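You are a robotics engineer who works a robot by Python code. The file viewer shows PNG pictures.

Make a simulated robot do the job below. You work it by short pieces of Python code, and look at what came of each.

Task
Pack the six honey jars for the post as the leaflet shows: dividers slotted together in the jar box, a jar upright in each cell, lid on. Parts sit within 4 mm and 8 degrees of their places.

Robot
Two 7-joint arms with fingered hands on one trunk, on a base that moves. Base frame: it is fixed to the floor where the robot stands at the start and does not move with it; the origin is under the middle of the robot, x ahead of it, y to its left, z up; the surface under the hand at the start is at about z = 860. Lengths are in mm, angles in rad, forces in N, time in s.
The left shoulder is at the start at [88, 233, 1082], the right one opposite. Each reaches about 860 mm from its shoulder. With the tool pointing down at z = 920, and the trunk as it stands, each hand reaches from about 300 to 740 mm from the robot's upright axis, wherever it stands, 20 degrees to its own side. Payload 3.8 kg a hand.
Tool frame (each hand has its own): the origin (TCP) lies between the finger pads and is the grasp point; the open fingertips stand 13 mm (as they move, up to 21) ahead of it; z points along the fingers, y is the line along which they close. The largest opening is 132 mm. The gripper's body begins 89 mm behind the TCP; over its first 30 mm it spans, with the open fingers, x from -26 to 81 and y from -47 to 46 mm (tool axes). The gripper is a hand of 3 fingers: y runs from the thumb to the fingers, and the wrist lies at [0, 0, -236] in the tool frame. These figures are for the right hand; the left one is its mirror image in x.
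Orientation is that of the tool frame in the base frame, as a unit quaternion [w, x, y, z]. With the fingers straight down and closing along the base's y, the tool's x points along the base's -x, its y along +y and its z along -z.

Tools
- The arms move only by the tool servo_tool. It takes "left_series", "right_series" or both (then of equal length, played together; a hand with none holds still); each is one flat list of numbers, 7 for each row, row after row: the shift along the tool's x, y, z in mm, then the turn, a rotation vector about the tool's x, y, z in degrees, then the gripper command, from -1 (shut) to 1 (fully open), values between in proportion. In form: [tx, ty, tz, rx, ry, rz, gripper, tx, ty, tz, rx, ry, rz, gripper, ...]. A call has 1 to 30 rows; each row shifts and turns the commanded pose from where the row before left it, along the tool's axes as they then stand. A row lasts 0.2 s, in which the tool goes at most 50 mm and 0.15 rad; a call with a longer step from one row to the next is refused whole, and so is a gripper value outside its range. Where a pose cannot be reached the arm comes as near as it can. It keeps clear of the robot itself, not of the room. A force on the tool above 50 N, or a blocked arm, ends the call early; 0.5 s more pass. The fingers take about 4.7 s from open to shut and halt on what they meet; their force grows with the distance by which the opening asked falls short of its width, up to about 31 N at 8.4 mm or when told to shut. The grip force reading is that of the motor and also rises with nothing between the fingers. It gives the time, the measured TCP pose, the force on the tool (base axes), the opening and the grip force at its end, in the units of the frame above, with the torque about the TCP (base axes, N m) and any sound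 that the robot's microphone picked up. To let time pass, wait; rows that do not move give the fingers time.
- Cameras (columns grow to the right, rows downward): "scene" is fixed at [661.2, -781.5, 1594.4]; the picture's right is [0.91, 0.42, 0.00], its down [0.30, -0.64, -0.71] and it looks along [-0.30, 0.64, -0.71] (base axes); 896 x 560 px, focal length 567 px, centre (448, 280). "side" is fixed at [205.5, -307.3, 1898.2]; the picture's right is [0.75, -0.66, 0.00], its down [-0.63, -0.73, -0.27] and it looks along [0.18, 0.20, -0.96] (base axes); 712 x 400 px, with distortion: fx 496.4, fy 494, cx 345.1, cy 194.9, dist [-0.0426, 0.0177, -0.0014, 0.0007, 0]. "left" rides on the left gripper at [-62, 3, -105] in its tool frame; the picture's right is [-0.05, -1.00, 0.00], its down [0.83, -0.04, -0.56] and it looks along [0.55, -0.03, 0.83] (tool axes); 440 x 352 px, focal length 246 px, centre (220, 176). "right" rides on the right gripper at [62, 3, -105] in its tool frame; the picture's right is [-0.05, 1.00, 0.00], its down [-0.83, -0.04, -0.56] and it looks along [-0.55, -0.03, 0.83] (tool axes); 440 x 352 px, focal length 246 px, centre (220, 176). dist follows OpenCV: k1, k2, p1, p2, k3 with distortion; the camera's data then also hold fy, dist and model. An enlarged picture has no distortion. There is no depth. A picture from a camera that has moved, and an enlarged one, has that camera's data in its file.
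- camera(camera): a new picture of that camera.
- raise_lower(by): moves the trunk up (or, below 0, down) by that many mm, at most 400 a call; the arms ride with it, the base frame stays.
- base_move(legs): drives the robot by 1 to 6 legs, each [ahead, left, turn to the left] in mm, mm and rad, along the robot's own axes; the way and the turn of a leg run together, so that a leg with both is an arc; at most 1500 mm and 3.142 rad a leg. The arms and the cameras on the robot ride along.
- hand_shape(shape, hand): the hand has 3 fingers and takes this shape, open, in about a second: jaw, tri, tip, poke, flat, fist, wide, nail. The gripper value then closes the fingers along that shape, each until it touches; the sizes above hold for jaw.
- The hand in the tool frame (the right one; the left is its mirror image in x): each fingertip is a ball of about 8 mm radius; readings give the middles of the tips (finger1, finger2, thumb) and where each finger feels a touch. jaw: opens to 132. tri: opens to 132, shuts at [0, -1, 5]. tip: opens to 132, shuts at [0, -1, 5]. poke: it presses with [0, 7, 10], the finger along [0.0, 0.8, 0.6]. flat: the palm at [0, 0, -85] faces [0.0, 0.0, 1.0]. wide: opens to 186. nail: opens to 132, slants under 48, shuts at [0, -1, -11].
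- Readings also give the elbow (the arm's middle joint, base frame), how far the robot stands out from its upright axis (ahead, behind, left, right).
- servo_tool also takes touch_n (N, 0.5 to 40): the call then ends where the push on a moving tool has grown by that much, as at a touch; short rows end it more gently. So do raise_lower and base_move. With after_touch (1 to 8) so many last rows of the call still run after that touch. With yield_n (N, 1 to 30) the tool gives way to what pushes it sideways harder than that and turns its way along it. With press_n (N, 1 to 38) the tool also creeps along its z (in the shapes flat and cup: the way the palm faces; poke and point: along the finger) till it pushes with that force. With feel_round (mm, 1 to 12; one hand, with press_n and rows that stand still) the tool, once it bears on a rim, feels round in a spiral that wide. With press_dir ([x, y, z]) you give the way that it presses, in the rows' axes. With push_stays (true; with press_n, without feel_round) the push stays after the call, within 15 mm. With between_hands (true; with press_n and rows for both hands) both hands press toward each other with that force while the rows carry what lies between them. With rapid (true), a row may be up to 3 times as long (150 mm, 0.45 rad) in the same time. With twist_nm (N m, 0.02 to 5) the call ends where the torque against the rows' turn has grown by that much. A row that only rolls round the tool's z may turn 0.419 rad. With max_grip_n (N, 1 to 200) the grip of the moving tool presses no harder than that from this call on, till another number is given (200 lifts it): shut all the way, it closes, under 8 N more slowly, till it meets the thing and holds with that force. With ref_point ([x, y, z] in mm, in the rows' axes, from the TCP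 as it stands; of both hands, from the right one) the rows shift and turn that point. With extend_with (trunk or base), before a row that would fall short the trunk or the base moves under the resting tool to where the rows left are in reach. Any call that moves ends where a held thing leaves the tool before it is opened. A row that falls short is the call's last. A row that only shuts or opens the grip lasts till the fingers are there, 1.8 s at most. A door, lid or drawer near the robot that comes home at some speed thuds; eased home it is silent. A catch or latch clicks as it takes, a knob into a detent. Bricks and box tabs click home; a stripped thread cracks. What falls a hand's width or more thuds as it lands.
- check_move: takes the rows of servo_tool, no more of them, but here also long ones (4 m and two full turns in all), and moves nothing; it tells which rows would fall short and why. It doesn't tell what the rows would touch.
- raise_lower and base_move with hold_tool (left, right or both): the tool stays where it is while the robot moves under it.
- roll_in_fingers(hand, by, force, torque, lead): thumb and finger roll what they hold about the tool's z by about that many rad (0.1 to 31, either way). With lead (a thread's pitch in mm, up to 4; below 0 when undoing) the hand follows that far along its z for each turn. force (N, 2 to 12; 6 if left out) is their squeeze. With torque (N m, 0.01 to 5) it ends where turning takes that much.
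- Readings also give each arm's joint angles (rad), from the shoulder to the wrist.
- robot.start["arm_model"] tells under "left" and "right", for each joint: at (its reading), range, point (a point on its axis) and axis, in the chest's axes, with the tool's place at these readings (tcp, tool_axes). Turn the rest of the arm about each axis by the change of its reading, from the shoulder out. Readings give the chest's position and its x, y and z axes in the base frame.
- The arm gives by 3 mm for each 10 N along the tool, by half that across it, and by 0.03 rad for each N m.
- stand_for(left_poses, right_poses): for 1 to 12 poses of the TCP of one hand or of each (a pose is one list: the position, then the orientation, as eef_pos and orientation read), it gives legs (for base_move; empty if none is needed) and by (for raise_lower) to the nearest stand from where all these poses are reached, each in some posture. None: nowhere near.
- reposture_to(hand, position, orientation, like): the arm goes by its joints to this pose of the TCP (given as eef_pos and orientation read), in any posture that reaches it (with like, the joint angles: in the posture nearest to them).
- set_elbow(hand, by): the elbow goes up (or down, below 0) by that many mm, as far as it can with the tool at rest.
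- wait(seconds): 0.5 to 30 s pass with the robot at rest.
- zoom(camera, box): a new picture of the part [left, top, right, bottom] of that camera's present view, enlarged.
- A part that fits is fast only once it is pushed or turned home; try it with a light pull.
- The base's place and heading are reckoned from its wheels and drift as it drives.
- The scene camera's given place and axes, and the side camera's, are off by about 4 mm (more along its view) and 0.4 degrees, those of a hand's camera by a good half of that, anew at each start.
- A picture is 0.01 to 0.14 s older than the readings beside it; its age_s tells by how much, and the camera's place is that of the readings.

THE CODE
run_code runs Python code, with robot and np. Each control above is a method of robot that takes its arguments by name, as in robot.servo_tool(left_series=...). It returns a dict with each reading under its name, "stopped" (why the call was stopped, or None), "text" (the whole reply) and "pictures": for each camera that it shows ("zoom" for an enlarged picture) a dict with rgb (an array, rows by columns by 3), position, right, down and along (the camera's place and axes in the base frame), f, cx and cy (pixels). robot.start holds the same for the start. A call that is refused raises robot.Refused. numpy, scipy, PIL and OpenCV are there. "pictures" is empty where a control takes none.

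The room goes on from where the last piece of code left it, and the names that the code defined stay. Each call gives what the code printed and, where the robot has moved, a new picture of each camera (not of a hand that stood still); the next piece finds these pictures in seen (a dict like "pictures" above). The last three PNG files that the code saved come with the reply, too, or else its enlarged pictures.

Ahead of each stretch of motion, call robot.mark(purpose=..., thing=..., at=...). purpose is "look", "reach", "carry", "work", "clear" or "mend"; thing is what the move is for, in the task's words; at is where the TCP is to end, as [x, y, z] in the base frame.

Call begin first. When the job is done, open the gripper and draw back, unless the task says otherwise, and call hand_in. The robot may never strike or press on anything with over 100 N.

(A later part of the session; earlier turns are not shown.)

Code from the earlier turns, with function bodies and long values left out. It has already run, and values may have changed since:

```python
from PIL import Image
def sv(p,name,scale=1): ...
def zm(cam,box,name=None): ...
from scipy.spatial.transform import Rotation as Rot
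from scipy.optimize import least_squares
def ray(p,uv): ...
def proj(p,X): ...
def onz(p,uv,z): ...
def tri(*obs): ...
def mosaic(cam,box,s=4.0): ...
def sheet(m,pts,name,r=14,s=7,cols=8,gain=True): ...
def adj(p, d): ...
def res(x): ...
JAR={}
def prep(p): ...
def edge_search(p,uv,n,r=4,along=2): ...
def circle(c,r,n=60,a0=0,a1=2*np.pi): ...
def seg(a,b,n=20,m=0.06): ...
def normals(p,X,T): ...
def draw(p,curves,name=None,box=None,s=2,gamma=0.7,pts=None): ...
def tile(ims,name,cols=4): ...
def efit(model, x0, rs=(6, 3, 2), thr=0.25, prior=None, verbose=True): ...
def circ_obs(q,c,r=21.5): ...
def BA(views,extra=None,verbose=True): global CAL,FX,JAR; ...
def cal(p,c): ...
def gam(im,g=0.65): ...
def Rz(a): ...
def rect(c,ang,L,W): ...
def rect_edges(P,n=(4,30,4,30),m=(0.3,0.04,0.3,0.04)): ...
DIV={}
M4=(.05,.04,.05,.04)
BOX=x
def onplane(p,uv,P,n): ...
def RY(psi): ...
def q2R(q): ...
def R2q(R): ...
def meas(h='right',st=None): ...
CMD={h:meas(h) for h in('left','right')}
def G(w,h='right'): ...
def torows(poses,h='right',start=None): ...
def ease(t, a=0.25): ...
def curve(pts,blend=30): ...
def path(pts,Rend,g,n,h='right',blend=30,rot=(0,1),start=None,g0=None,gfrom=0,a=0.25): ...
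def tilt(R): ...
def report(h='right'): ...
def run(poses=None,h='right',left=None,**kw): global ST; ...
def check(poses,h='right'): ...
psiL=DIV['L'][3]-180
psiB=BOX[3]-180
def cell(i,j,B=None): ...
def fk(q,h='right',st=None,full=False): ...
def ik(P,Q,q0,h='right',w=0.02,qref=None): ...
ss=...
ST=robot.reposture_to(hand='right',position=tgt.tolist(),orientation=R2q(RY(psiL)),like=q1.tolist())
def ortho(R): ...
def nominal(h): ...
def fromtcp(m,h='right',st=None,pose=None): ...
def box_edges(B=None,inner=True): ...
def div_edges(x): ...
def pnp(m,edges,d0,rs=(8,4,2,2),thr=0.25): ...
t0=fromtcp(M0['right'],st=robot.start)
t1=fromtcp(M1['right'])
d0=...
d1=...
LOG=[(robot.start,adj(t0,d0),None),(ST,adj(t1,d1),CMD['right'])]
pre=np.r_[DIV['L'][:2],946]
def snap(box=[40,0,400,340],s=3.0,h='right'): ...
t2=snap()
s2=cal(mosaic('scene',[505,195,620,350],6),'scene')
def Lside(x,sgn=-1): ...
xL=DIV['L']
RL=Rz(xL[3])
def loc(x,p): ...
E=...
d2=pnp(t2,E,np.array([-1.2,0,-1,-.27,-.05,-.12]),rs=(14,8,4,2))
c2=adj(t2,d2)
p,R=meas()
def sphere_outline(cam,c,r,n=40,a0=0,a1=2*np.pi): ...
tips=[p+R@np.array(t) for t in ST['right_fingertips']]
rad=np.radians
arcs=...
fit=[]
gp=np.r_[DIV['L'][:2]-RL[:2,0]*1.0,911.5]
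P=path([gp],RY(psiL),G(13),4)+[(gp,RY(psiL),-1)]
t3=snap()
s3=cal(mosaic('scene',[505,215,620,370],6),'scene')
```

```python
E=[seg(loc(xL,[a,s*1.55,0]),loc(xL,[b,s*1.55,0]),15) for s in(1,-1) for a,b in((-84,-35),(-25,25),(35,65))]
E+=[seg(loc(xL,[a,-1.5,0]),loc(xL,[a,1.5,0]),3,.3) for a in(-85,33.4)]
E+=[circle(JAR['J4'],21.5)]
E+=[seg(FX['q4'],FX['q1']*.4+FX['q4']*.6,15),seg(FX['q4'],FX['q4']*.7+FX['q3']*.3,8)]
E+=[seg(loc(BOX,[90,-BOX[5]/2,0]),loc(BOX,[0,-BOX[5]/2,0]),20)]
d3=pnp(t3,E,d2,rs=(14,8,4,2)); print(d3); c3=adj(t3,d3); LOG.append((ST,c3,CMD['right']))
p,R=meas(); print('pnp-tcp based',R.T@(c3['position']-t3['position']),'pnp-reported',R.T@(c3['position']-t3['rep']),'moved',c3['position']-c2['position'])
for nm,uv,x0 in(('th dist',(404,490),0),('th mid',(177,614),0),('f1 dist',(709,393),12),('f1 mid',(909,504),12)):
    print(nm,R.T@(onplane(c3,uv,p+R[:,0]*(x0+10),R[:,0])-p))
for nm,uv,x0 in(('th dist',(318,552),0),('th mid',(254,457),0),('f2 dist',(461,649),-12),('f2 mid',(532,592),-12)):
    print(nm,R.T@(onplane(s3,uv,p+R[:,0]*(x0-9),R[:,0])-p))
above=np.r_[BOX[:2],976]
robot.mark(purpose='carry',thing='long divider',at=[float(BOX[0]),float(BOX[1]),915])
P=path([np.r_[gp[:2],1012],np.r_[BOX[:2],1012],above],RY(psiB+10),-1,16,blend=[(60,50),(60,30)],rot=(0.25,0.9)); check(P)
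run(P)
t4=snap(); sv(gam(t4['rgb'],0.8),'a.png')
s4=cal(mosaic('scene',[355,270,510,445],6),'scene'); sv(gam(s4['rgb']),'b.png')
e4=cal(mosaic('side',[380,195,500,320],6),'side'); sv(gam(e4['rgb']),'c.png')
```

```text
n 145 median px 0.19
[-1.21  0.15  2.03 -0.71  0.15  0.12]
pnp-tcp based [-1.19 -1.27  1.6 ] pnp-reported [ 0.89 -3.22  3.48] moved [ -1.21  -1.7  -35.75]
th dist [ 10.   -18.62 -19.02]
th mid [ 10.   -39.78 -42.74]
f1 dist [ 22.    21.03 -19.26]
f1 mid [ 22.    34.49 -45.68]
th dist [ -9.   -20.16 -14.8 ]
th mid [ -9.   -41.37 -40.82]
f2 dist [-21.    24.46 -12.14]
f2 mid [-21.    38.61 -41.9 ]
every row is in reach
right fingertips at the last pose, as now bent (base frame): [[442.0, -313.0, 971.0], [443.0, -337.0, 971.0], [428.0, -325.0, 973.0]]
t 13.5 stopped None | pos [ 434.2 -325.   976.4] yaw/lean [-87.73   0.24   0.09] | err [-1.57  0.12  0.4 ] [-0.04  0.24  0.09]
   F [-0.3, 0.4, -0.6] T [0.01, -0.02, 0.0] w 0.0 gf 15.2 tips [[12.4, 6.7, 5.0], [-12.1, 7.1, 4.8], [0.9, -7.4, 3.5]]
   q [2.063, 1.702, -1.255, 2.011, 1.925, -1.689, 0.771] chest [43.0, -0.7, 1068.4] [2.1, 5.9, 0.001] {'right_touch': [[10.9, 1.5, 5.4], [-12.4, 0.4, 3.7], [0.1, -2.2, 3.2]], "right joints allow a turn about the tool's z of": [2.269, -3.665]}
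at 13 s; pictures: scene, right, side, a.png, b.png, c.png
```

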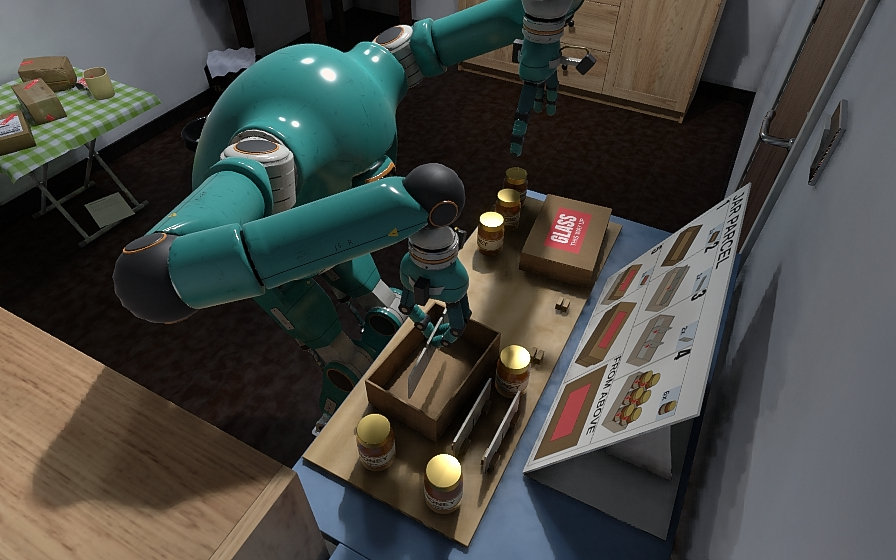

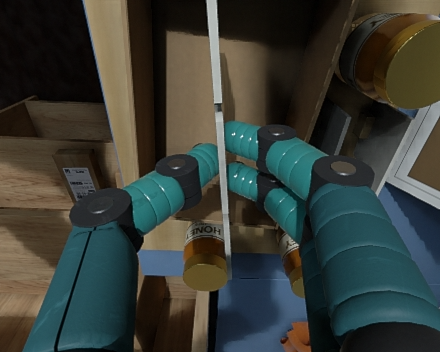

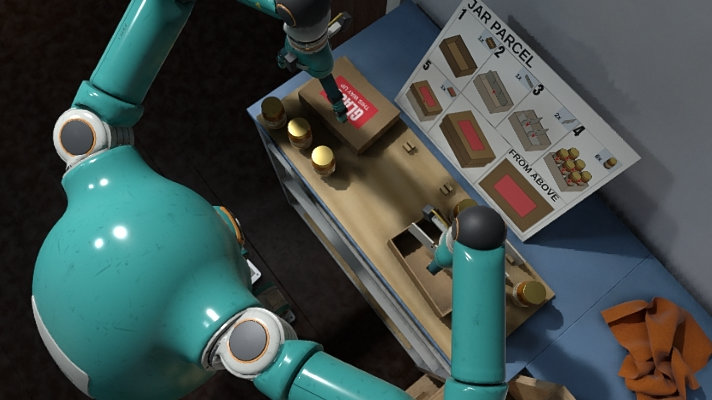

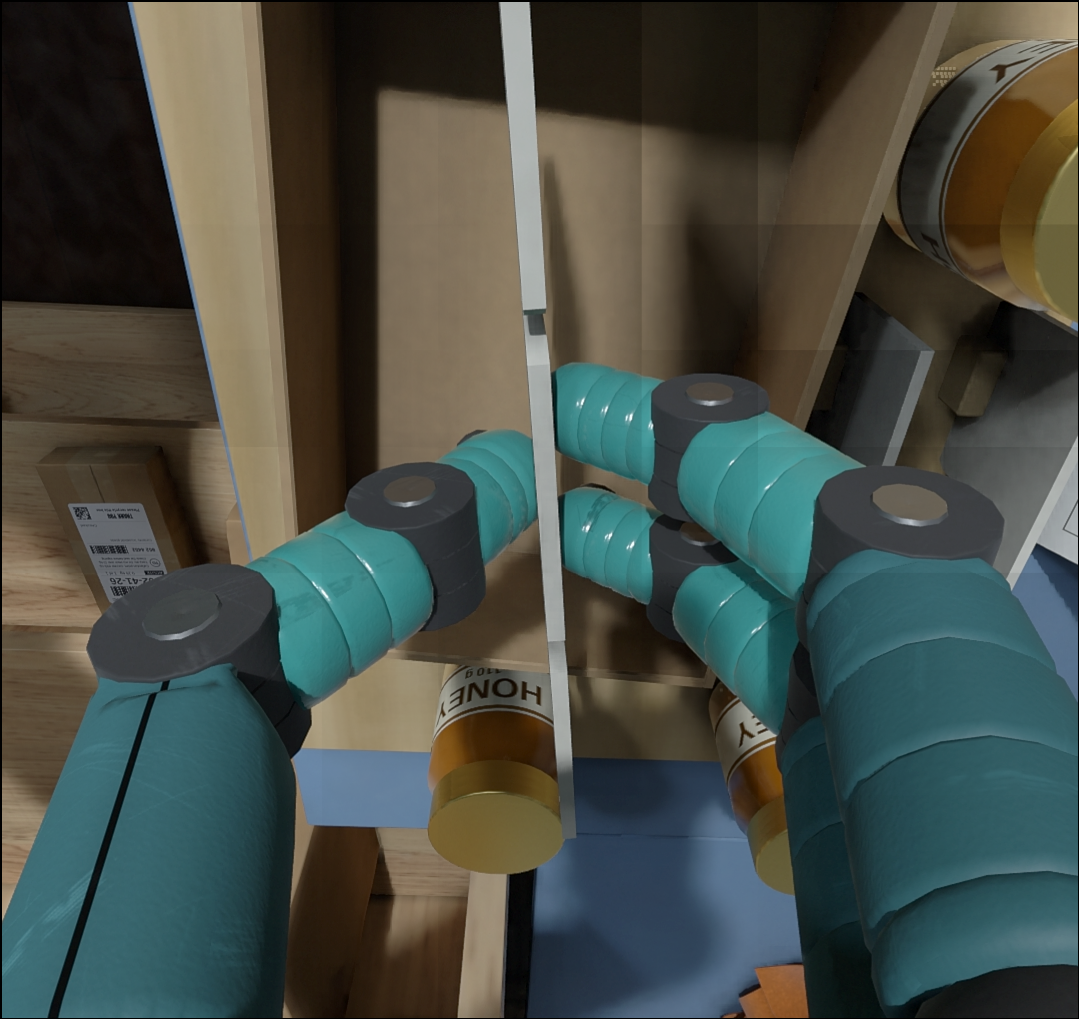

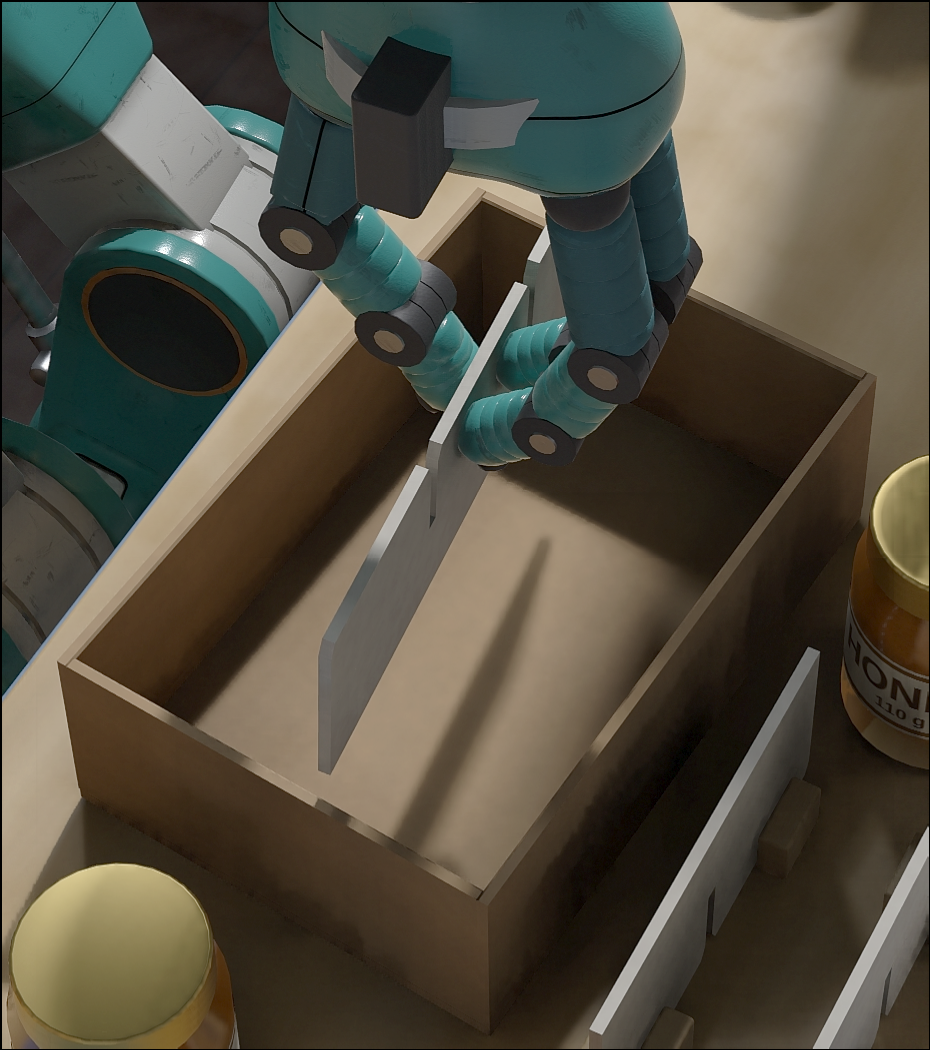

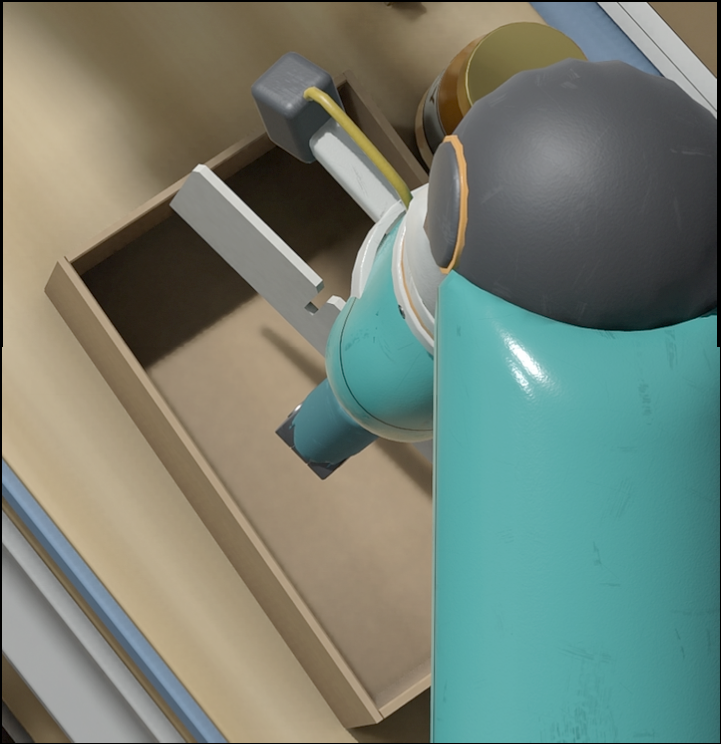

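```python
def slot_top(c): return [(c-3.8,0),(c-1.8,-4),(c-1.8,-25.4),(c+1.8,-25.4),(c+1.8,-4),(c+3.8,0)]
OUT={'L':[(-87,-50),(-87,-4),(-85,0)]+slot_top(-29.6)+slot_top(29.6)+[(85,0),(87,-4),(87,-50)],
     'S':[(-55,-50),(-57,-46),(-57,0),(57,0),(57,-46),(55,-50),(3.8,-50),(1.8,-46),(1.8,-24.6),(-1.8,-24.6),(-1.8,-46),(-3.8,-50)]}
def prism(out,th=3.05,step=3.0):
    P=np.array(out,float); X=[];T=[]; tris=[]
    for i in range(len(P)):
        a,b=P[i],P[(i+1)%len(P)]; l=np.linalg.norm(b-a)
        for s in(1,-1):
            if l>8:
                x,t=seg([a[0],s*th/2,a[1]],[b[0],s*th/2,b[1]],int(l/step),1.5/l); X.append(x);T.append(t)
        if a[1] in(0,-50):
            x,t=seg([a[0],-th/2,a[1]],[a[0],th/2,a[1]],3,.33); X.append(x);T.append(t)
    return np.vstack(X),np.vstack(T)
MOD={k:prism(v) for k,v in OUT.items()}
BLK={'L':[((-87,-1.5,-50),(87,1.5,-25.4))]+[((a,-1.5,-25.4),(b,1.5,-4)) for a,b in((-87,-31.4),(-27.8,27.8),(31.4,87))]+[((a+2,-1.5,-5),(b-2,1.5,0)) for a,b in((-87,-31.4),(-27.8,27.8),(31.4,87))],
     'S':[((-57,-1.5,-24.6),(57,1.5,0)),((-57,-1.5,-46),(-1.8,1.5,0)),((1.8,-1.5,-46),(57,1.5,0)),((-55,-1.5,-50),(-3.8,1.5,0)),((3.8,-1.5,-50),(55,1.5,0))],
     'B':[((-90.4,-60.7,-58),(90.4,-57.55,0)),((-90.4,57.55,-58),(90.4,60.7,0)),((-90.4,-60.7,-58),(-87.35,60.7,0)),((87.35,-60.7,-58),(90.4,60.7,0))]}
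be=[rect_edges(rect([0,0,0],0,BOX[4],BOX[5]),(30,45,30,45),M4),rect_edges(rect([0,0,0],0,BOX[6],BOX[7]),(30,45,30,45),M4)]+[seg([a*90.4,b*60.7,0],[a*90.4,b*60.7,-55],10) for a in(1,-1) for b in(1,-1)]
MOD['B']=(np.vstack([e[0] for e in be]),np.vstack([e[1] for e in be]))
MOD['J']=tuple(np.vstack(v) for v in zip(circle([0,0,0],21.5,60),circle([0,0,-12],21.5,40)))
def PR(x): return np.array(x[:3],float),Rz(x[3])@Rot.from_rotvec(np.radians([x[4],x[5],0])).as_matrix()
W={'B':('B',np.r_[BOX[:4],0,0]),'S1':('S',np.r_[DIV['S1'][:4],0,0]),'S2':('S',np.r_[DIV['S2'][:4],0,0])}
W.update({j:('J',np.r_[JAR[j],0,0,0]) for j in JAR})
def hidden(cam,X,world):
    o=np.array(cam['position']); hid=np.zeros(len(X),bool)
    for k,(typ,x) in world.items():
        p,R=PR(x); a=(X-p)@R; d=(o-X)@R; d/=np.linalg.norm(d,axis=1)[:,None]; d[np.abs(d)<1e-9]=1e-9
        if typ=='J':
            for r,z0,z1 in((21.2,-20,-0.2),(25,-72,-20)):
                A=d[:,0]**2+d[:,1]**2; B=a[:,0]*d[:,0]+a[:,1]*d[:,1]; C=a[:,0]**2+a[:,1]**2-r*r; D=B*B-A*C; s=np.sqrt(np.maximum(D,0))
                tz=np.stack([(z0-a[:,2])/d[:,2],(z1-a[:,2])/d[:,2]]); t0=np.maximum((-B-s)/A,tz.min(0)); t1=np.minimum((-B+s)/A,tz.max(0)); hid|=(D>0)&(t1>np.maximum(t0,0))
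        else:
            for lo,hi in BLK[typ]:
                ta=(np.array(lo)+.08-a)/d; tb=(np.array(hi)-.08-a)/d; t0=np.minimum(ta,tb).max(1); t1=np.maximum(ta,tb).min(1); hid|=t1>np.maximum(t0,0)
    return hid
def hand_caps(h='right',st=None):
    st=st or ST; p,R=meas(h,st); T=np.array(st[h+'_fingertips']); caps=[]; s=1 if h=='right' else -1
    for i,t in enumerate(T):
        ay=abs(t[1]); sg=np.sign(t[1]) if i<2 else -1
        if i<2: k1=[t[0],np.interp(ay,[7,17,74,101],[24,33.5,74,90]),np.interp(ay,[7,74],[-17,-23])+t[2]]; k2=[t[0],np.interp(ay,[7,17,74,101],[38,46,62,70]),-43]
        else: k1=[0,-np.interp(ay,[7,19,74,101],[20,30,72,90]),np.interp(ay,[7,74],[-19,-23])+t[2]]; k2=[0,-np.interp(ay,[7,19,74,101],[41,50,62,70]),-42]
        k3=[t[0],sg*30,-90]; caps+=[(t,k1,10),(k1,k1,14.5),(k1,k2,11),(k2,k2,16),(k2,k3,13)]
    caps+=[([0,-22,-112],[0,22,-112],33),([0,0,-130],[0,0,-236],42),([-42*s,0,-95],[-42*s,0,-125],16)]
    caps=[(p+R@np.array(a,float),p+R@np.array(b,float),r) for a,b,r in caps]
    caps.append((p+R@np.array([0,0,-236.]),np.array(st[h+'_elbow']),42)); caps.append((p+R@np.array([20.*s,0,-125]),p+R@np.array([68.*s,3,-118]),18))
    return caps
def capshid(cam,X,caps):
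    o=np.array(cam['position']); hid=np.zeros(len(X),bool); d=X-o; L=np.linalg.norm(d,axis=1); d=d/L[:,None]
    for a,b,r in caps:
        for t in np.linspace(0,1,max(1,int(np.linalg.norm(b-a)/r*3))):
            c=a+(b-a)*t-o
            if np.linalg.norm(c)<r+8: continue
            s=np.clip(d@c,0,L); hid|=np.linalg.norm(d*s[:,None]-c,axis=1)<r
    return hid
def wpts(typ,x):
    p,R=PR(x); X,T=MOD[typ]; return X@R.T+p,T@R.T
def vis(cam,typ,x,world,caps):
    X,T=wpts(typ,x); uv=proj(cam,X); H,Wd=cam['rgb'].shape[:2]
    return ~hidden(cam,X,world)&~capshid(cam,X,caps)&(uv[:,0]>8)&(uv[:,0]<Wd-8)&(uv[:,1]>8)&(uv[:,1]<H-8)&((X-cam['position'])@cam['along']>20)
DH=np.array([-0.9,-0.5,-0.8,-0.28,-0.12,-0.11])
def joint(fixed,hand,free,d0=None,rs=(8,5,3,2,2),thr=0.2,sig={},name='a.png',hands=('right',),scale=1.0,show=None):
    # free: {object:[indices]}; hand: picture placed by the TCP reading, or None
    caps=sum([hand_caps(h) for h in hands],[]); ks=list(free); d=(DH if d0 is None else d0).copy()
    for c in fixed+([hand] if hand else []): prep(c)
    x=np.concatenate([d]+[W[k][1][free[k]] for k in ks]); xi=x.copy(); xi[:6]=DH
    sg=np.concatenate([[1.5,1.5,1.5,.2,.2,.2]]+[np.array(sig.get(k,[5,5,5,5,8,5]))[free[k]] for k in ks])
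    def unpack(x):
        w=dict(W); i=6
        for k in ks:
            v=W[k][1].copy(); v[free[k]]=x[i:i+len(free[k])]; i+=len(free[k]); w[k]=(W[k][0],v)
        return w,fixed+([adj(hand,x[:6])] if hand else [])
    for r in rs:
        w,cs=unpack(x); obs=[]
        for ci,c in enumerate(cs):
            for k in (w if (hand and ci==len(fixed)) else ks):
                m=vis(c,*w[k],w,caps)
                if m.sum()<3: continue
                X,T=wpts(*w[k]); uv,n=normals(c,X[m],T[m]); q,g=edge_search(c,uv,n,r); ok=g>thr
                obs.append((ci,k,np.where(m)[0][ok],q[ok],n[ok]))
        def f(x):
            w,cs=unpack(x); XX={k:wpts(*w[k])[0] for k in {o[1] for o in obs}}
            return np.concatenate([((proj(cs[ci],XX[k][idx])-q)*n).sum(1) for ci,k,idx,q,n in obs if len(idx)]+[np.repeat((x-xi)/sg*0.3,30)])
        s=least_squares(f,x,loss='cauchy',f_scale=max(0.6,r/4),x_scale='jac'); x=s.x
    w,cs=unpack(x); sd=np.sqrt(np.diag(np.linalg.pinv(s.jac.T@s.jac)))*1.5
    print('fit: n',len(s.fun)-30*len(x),'med px',np.round(np.median(np.abs(s.fun[:-30*len(x)])),2),'hand d',x[:6])
    i=6
    for k in ks: print('  ',k,w[k][1],'sd',sd[i:i+len(free[k])]); i+=len(free[k])
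    W.update(w)
    if name:
        ims=[]
        for ci,c in enumerate(cs):
            cur=[wpts(*w[k])[0][idx] for cj,k,idx,q,n in obs if cj==ci and len(idx)]
            if cur and (show is None or ci in show): ims.append(draw(c,cur,s=scale))
        h=max(i.shape[0] for i in ims); sv(np.hstack([np.pad(i,((0,h-i.shape[0]),(0,4),(0,0))) for i in ims]),name)
    return cs[-1],x[:6]
# seed from picked corners
obs=[(s4,(-87,-1.5,-50),(330,773)),(s4,(-87,1.5,-50),(319,768)),(s4,(-25.8,-1.5,0),(442,444)),(s4,(25.8,-1.5,0),(527,286)),(s4,(-33.4,-1.5,0),(428,470)),(e4,(85,-1.5,0),(203,164)),(e4,(87,1.5,-50),(170,206)),(e4,(33.4,-1.5,0),(325,286))]
def seed(obs,x0):
    def f(x):
        p,R=PR(x); return np.concatenate([proj(c,p+R@np.array(X))[0]-uv for c,X,uv in obs]+[(x-x0)*0.05])
    s=least_squares(f,x0); print('seed',s.x,np.abs(s.fun).max()); return s.x
W['L']=('L',seed(obs,np.r_[above[:2],983.4,92.3,0,0]))
L_=W.pop('L'); c4,d4=joint([],t4,{},rs=(14,8,4,2),name=None); W['L']=L_
c4,d4=joint([s4,e4],t4,{'L':[0,1,2,3,4,5],'B':[0,1,3]},d0=d4,rs=(4,3,2,2),scale=0.8)
def rel(k,ref='B'):
    p,R=PR(W[k][1]); pb,Rb=PR(W[ref][1]); return np.r_[Rb.T@(p-pb),W[k][1][3]-W[ref][1][3],W[k][1][4:]]
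print(rel('L')); LOG.append((ST,c4,CMD['right']))
```

```text
seed [ 435.7  -325.44  985.59   93.06    3.04    0.05] 4.463289256009546
fit: n 336 med px 0.42 hand d [ 0.77 -1.18 -1.33 -0.22 -0.2  -0.24]
fit: n 1126 med px 0.38 hand d [ 0.47 -1.04 -1.29 -0.2  -0.13 -0.25]
   L [ 435.83 -325.31  985.37   92.96    2.92    0.07] sd [0.06 0.11 0.18 0.04 0.08 0.15]
   B [ 435.7  -325.22  926.86   82.32    0.      0.  ] sd [0.05 0.05 0.04]
[-0.07 -0.14 58.51 10.65  2.92  0.07]
at 13 s; pictures: a.png
```

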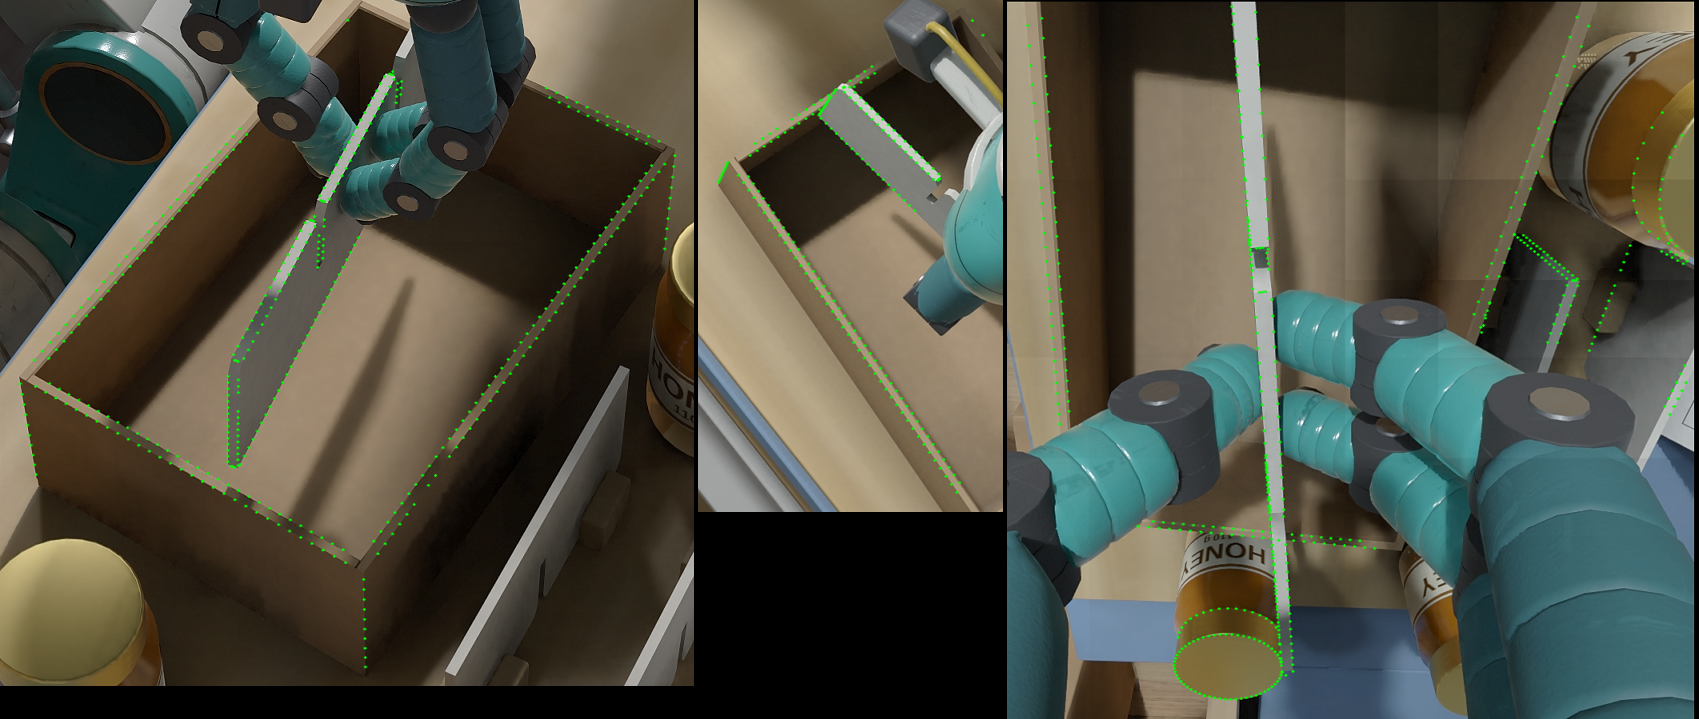

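```python
def inbox(u,v,z,yaw=0,rx=0,ry=0):
    B=W['B'][1]; return np.r_[B[:3]+Rz(B[3])@np.array([u,v,z]),B[3]+yaw,rx,ry]
def cmd_for(k,xd,h='right'):
    p,R=PR(W[k][1]); pd,Rd=PR(xd); D=Rd@R.T; return pd+D@(CMD[h][0]-p),D@CMD[h][1]
def carry_pred(k,old,h='right'):
    # move the held object's estimate along with the hand
    p,R=PR(W[k][1]); D=CMD[h][1]@old[1].T; R2=D@R; p2=CMD[h][0]+D@(p-old[0]); yaw=np.degrees(np.arctan2(R2[1,0],R2[0,0])); rv=np.degrees(Rot.from_matrix(Rz(yaw).T@R2).as_rotvec())
    W[k]=(W[k][0],np.r_[p2,yaw,rv[:2]])
old=CMD['right']
P=[(*cmd_for('L',inbox(0,0,z,yaw,rx)),-1) for z,yaw,rx in((53,12,2),(47,12,1),(41,11,0),(33,9,0),(25,6.5,0),(17,4,0),(10,2,0),(4,0.7,0),(-1,0,0))]
run(P,touch_n=4); carry_pred('L',old)
def look(hand=True,sb=[355,270,510,445],eb=[380,195,500,320]):
    global tt,ss,ee
    tt=snap() if hand else None; ss=cal(mosaic('scene',sb,6),'scene'); ee=cal(mosaic('side',eb,6),'side')
look(); print('pred',rel('L'))
c,d=joint([ss,ee],tt,{'L':[0,1,2,3,4,5],'B':[0,1,3]},rs=(8,5,3,2,2),scale=0.8); print(rel('L')); LOG.append((ST,c,CMD['right']))
```

```text
t 16.3 stopped None | pos [ 436.9 -324.6  915.5] yaw/lean [-98.28  -0.45  -2.81] | err [ 0.75  0.47 -1.  ] [ 0.06 -0.12  0.09]
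   F [-0.5, 0.5, -0.7] T [-0.01, -0.03, 0.0] w 0.0 gf 14.9 tips [[12.4, 6.7, 5.0], [-12.1, 7.1, 4.8], [0.9, -7.4, 3.5]]
   q [1.943, 1.728, -1.299, 2.117, 1.794, -1.51, 0.986] chest [43.0, -0.7, 1068.4] [2.1, 5.9, 0.001] {'right_touch': [[10.7, 0.6, 5.5], [-12.1, 1.6, 3.3], [0.1, -1.2, 3.8]], "right joints allow a turn about the tool's z of": [1.92, -4.014]}
pred [ 0.  0. -1.  0.  0. -0.]
fit: n 844 med px 0.43 hand d [-0.47 -0.39 -1.78 -0.17 -0.22 -0.21]
   L [ 436.82 -325.49  924.31   82.35    0.22    0.16] sd [0.07 0.12 0.18 0.07 0.11 0.21]
   B [ 435.72 -325.24  926.86   82.32    0.      0.  ] sd [0.05 0.06 0.04]
[-0.1  -1.12 -2.56  0.03  0.22  0.16]
at 16 s; pictures: scene, right, side
```

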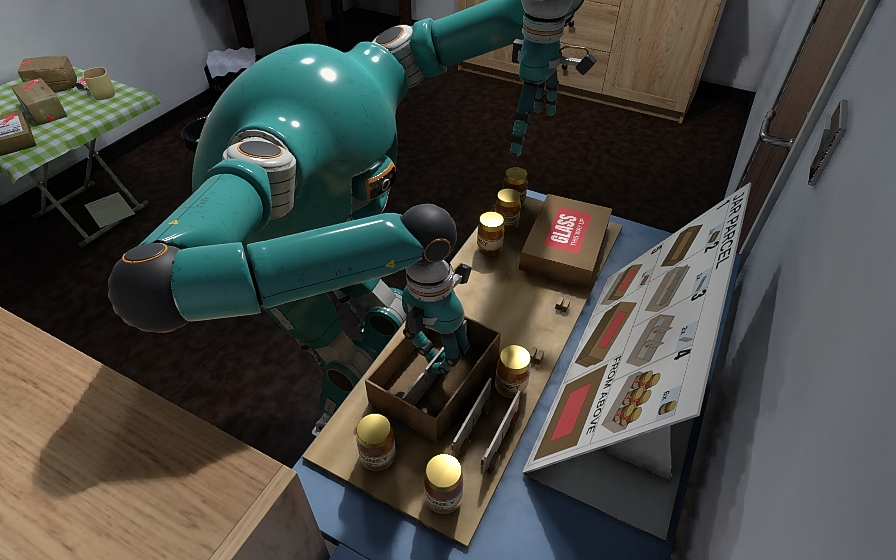

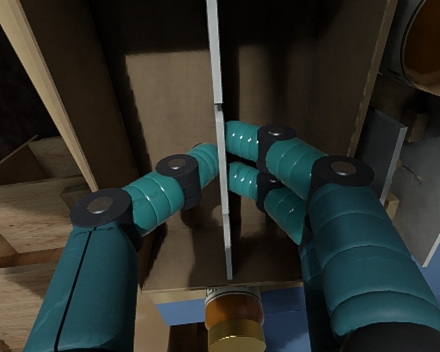

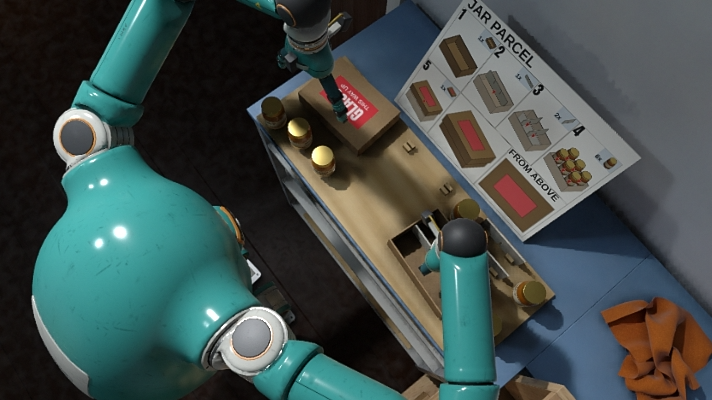

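```python
old=CMD['right']
P=[(*cmd_for('L',inbox(0,0,z,0,0)),-1) for z in(-3.5,-4.6,-5.4)]
run(P); carry_pred('L',old)
look(); c,d=joint([ss,ee],tt,{'L':[0,1,2,3,4,5],'B':[0,1,3]},rs=(8,5,3,2,2),scale=0.8,name='a.png'); print(rel('L')); LOG.append((ST,c,CMD['right']))
```

```text
t 17.1 stopped None | pos [ 435.9 -324.3  914.1] yaw/lean [-98.11  -0.23  -3.23] | err [0.82 0.5  0.45] [ 0.26 -0.03 -0.09]
   F [-0.1, -0.7, 2.7] T [0.01, -0.03, -0.02] w 0.0 gf 15.3 tips [[12.4, 6.7, 5.0], [-12.1, 7.1, 4.8], [0.9, -7.4, 3.5]]
   q [1.936, 1.738, -1.299, 2.129, 1.789, -1.494, 0.988] chest [42.9, -0.6, 1068.5] [2.1, 5.9, 0.001] {'right_touch': [[10.8, 0.7, 4.5], [-12.4, 1.7, 3.5], [0.3, -2.3, 5.0]], "right joints allow a turn about the tool's z of": [1.92, -4.014]}
fit: n 806 med px 0.35 hand d [-0.87 -0.16 -1.56 -0.36 -0.12 -0.11]
   L [ 435.4  -325.85  923.07   82.47   -0.5     0.25] sd [0.06 0.1  0.18 0.07 0.1  0.18]
   B [ 435.67 -325.24  926.86   82.33    0.      0.  ] sd [0.04 0.06 0.04]
[-0.65  0.19 -3.79  0.14 -0.5   0.25]
at 17 s; pictures: scene, side
```

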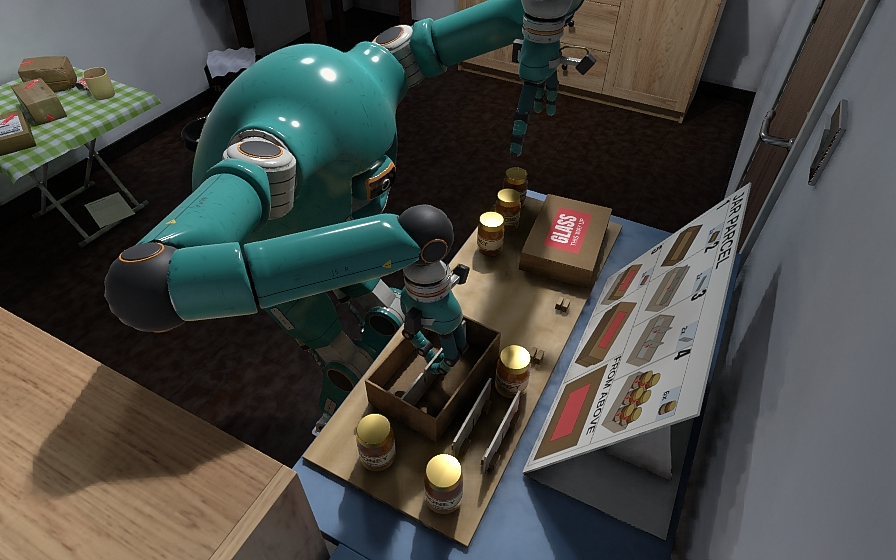

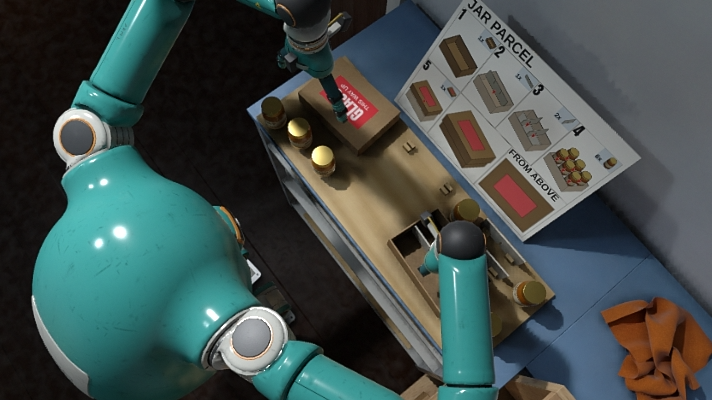

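```python
robot.mark(purpose='clear',thing='long divider',at=[float(CMD['right'][0][0]),float(CMD['right'][0][1]),960])
run([(*CMD['right'],G(16))])
look(); c,d=joint([ss,ee],tt,{'L':[0,1,2,3,4,5],'B':[0,1,3]},rs=(8,5,3,2,2),scale=0.8,name='fit1.png'); print(rel('L')); LOG.append((ST,c,CMD['right']))
sv(gam(ss['rgb']),'b.png')
```

```text
t 18.2 stopped None | pos [ 436.1 -325.4  913.6] yaw/lean [-98.11  -0.14  -3.16] | err [ 1.02 -0.6  -0.05] [ 0.26  0.05 -0.02]
   F [0.3, -0.3, -0.3] T [-0.02, 0.01, 0.0] w 15.9 gf 0.0 tips [[11.6, 16.1, 5.1], [-11.5, 16.1, 4.7], [-0.5, -17.4, 4.6]]
   q [1.934, 1.738, -1.3, 2.131, 1.789, -1.494, 0.988] chest [43.0, -0.7, 1068.4] [2.1, 5.9, 0.001] {'left_mean force': [0.17, -0.04, -0.1], 'right_mean force': [0.09, 0.19, 1.25], "right joints allow a turn about the tool's z of": [1.92, -4.014]}
fit: n 811 med px 0.4 hand d [-0.43 -0.83 -0.97 -0.3  -0.53 -0.23]
   L [ 435.86 -326.07  923.51   82.34   -0.32   -0.3 ] sd [0.07 0.11 0.19 0.07 0.15 0.19]
   B [ 435.68 -325.24  926.86   82.31    0.      0.  ] sd [0.05 0.06 0.04]
[-0.81 -0.29 -3.35  0.04 -0.32 -0.3 ]
at 18 s; pictures: scene, right, side, b.png
```

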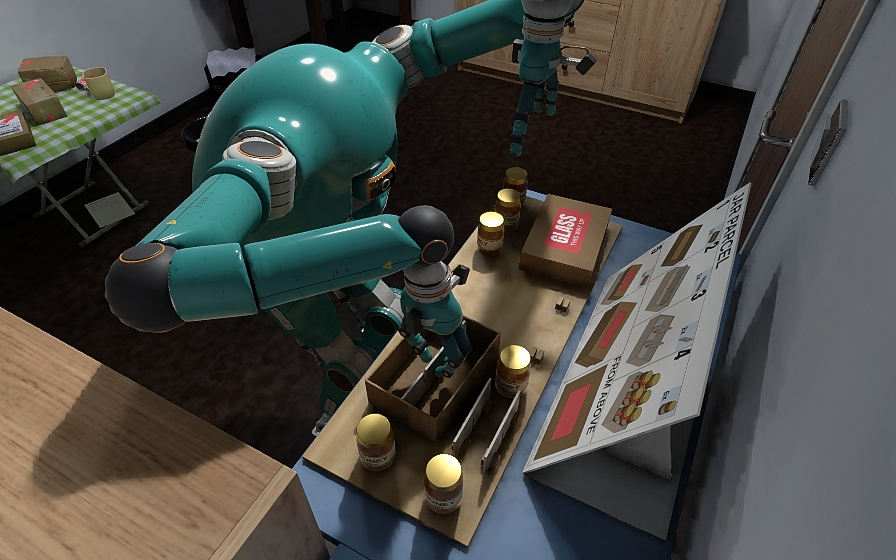

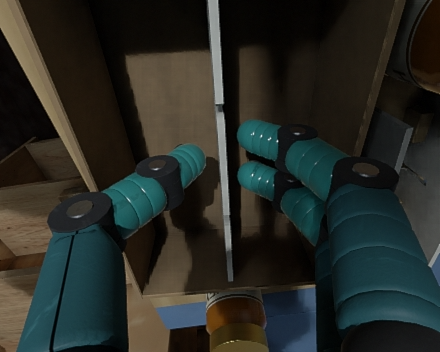

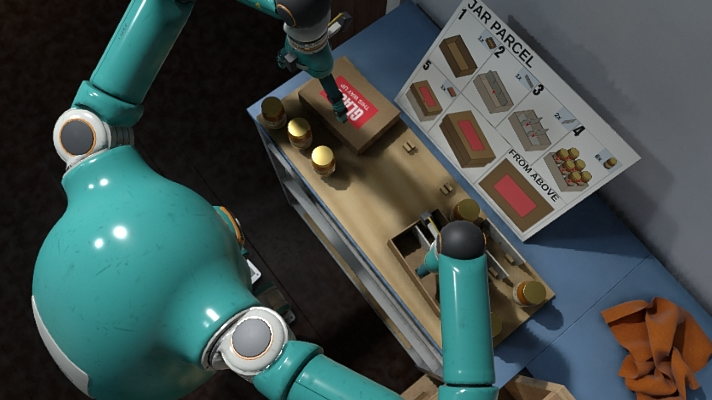

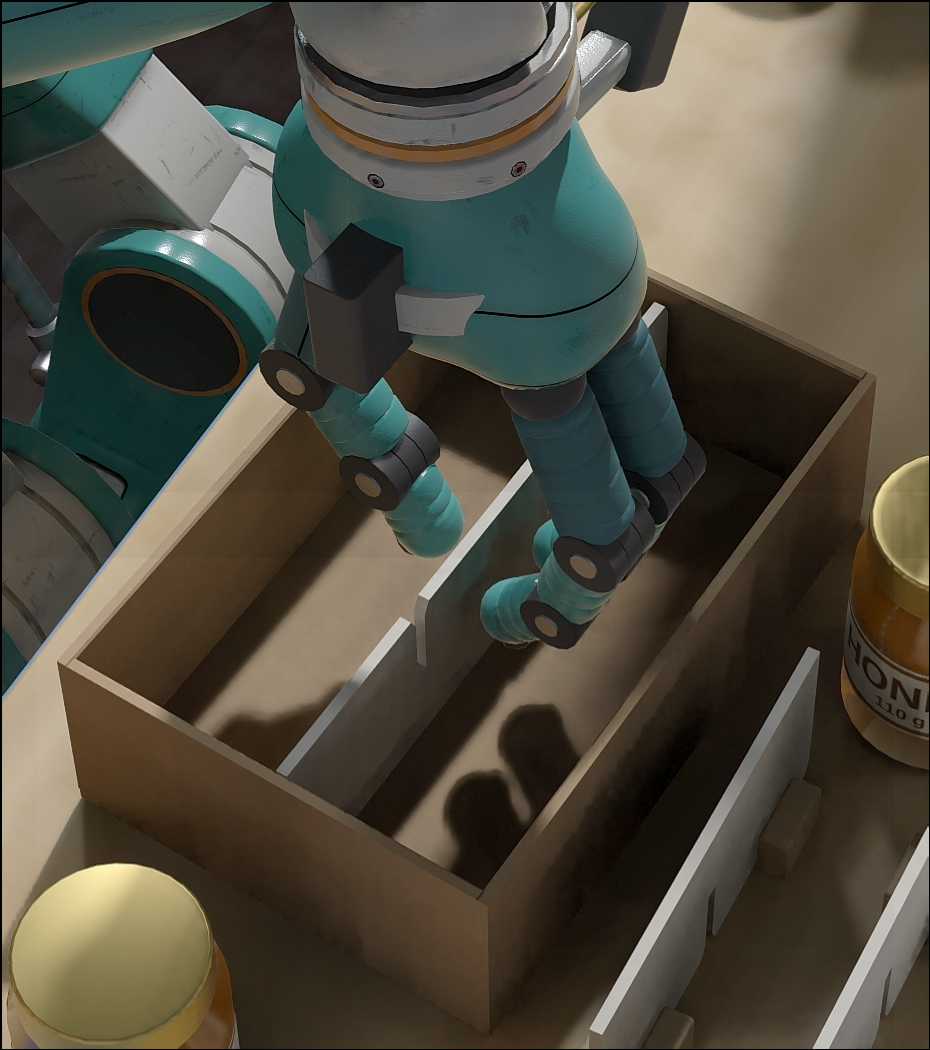

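View /workdir/runs/start0/fit1.png

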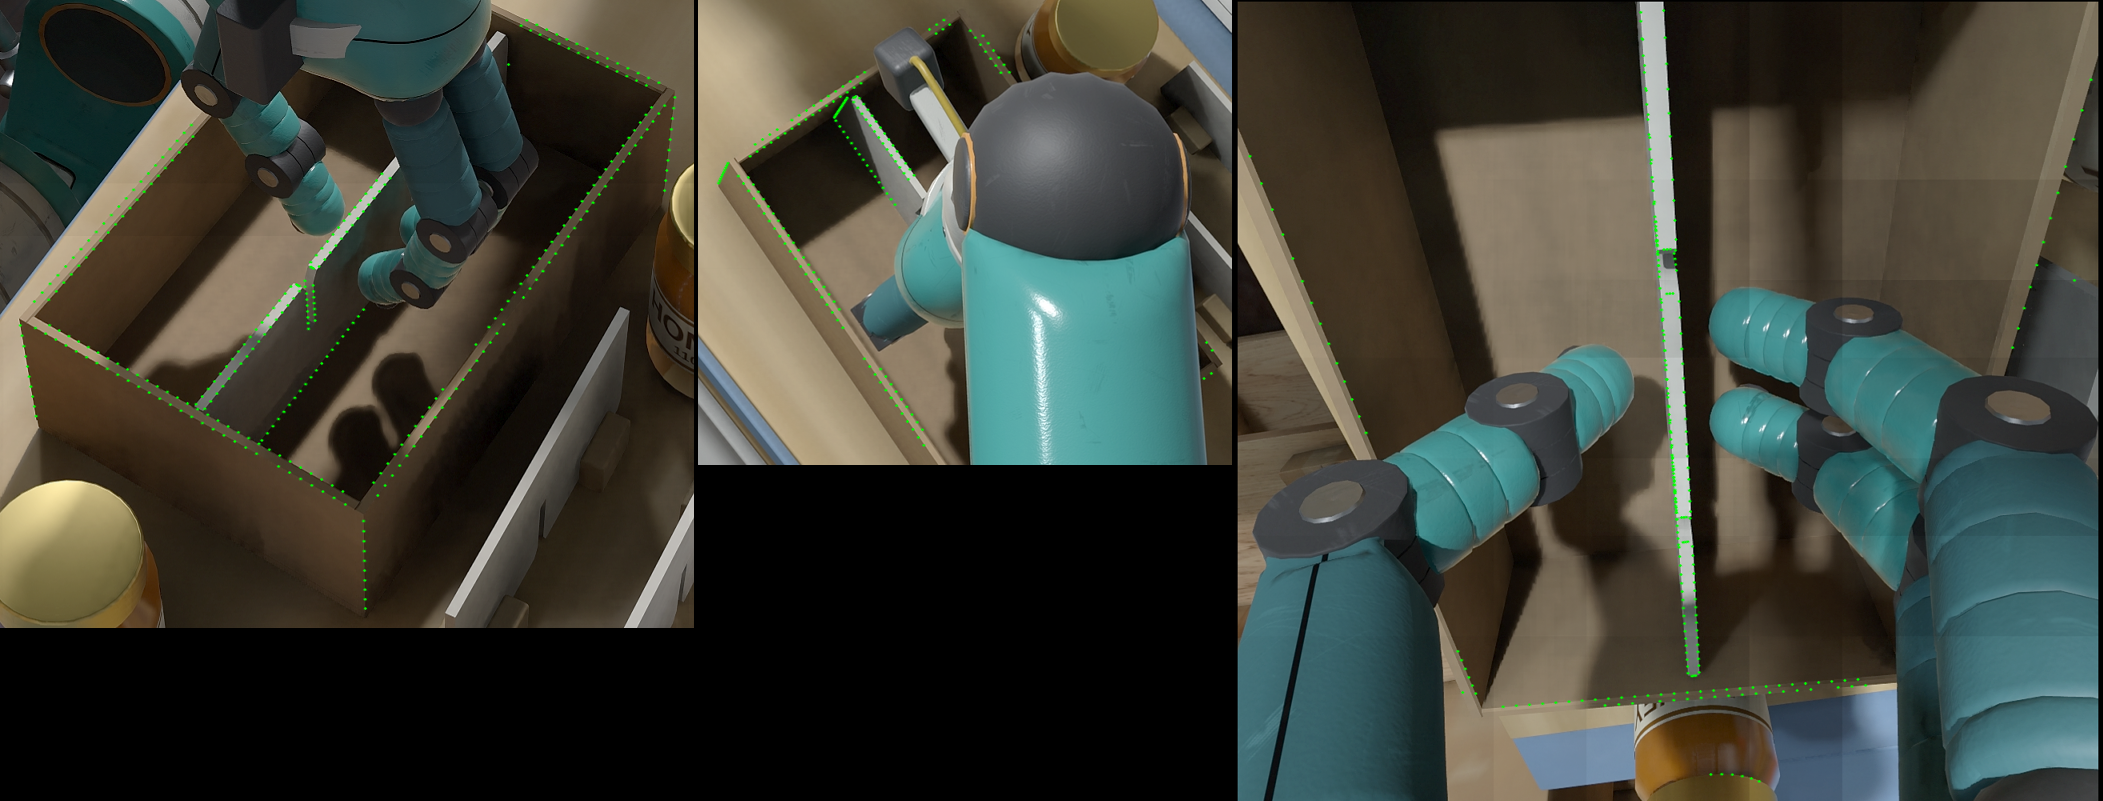

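```python
def sv(p,name,scale=1):
    im=Image.fromarray(p['rgb'] if isinstance(p,dict) else p); scale=min(scale,1900/max(im.size))
    if scale!=1: im=im.resize((int(im.width*scale),int(im.height*scale)),Image.LANCZOS)
    im.save(name)
def lean(psi,a): return RY(psi)@Rot.from_euler('x',a,degrees=True).as_matrix()
print(tilt(lean(-93,-3)))
x2=W['S2'][1]; gp=np.r_[loc(x2,[26,0,0])[:2],911.5]
p0=CMD['right'][0]
robot.mark(purpose='reach',thing='first short divider',at=gp.tolist())
P=path([np.r_[p0[:2],968],np.r_[gp[:2],968],gp],lean(x2[3]-180,-3),G(16),12,blend=[(25,45),(45,25)],rot=(0.15,0.8),a=0.35); check(P)
run(P)
look(sb=[355,270,545,490],eb=[380,195,530,320])
c,d=joint([ss,ee],None,{'L':[0,1,2,3],'B':[0,1,3],'S2':[0,1,3]},rs=(3,2,2),scale=0.9); print(rel('L'))
sv(gam(tt['rgb'],.8),'b.png',0.7)
```

```text
[-93.    -0.16  -3.  ]
every row is in reach
right fingertips at the last pose, as now bent (base frame): [[583.0, -345.0, 908.0], [582.0, -369.0, 908.0], [549.0, -355.0, 907.0]]
t 21.0 stopped None | pos [ 566.5 -355.9  911.5] yaw/lean [-93.16  -0.08  -2.92] | err [0.48 0.08 0.  ] [-0.13  0.08  0.08]
   F [-0.2, -0.6, 1.0] T [-0.01, -0.04, 0.01] w 16.5 gf 0.0 tips [[11.6, 16.1, 5.1], [-11.5, 16.1, 4.7], [-0.5, -17.4, 4.6]]
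   q [1.922, 1.445, -1.304, 1.545, 1.723, -1.557, 0.606] chest [43.1, 0.0, 1068.8] [2.1, 5.9, 0.001] {"right joints allow a turn about the tool's z of": [2.443, -3.491]}
fit: n 1054 med px 0.4 hand d [-0.9  -0.5  -0.8  -0.28 -0.12 -0.11]
   L [ 435.71 -325.82  923.24   82.41   -0.32   -0.3 ] sd [0.06 0.13 0.16 0.05]
   B [ 435.75 -325.17  926.86   82.27    0.      0.  ] sd [0.05 0.06 0.04]
   S2 [ 564.61 -382.    918.86   86.92    0.      0.  ] sd [0.04 0.09 0.05]
[-0.65 -0.05 -3.62  0.14 -0.32 -0.3 ]
at 21 s; pictures: scene, right, side, a.png, b.png
```

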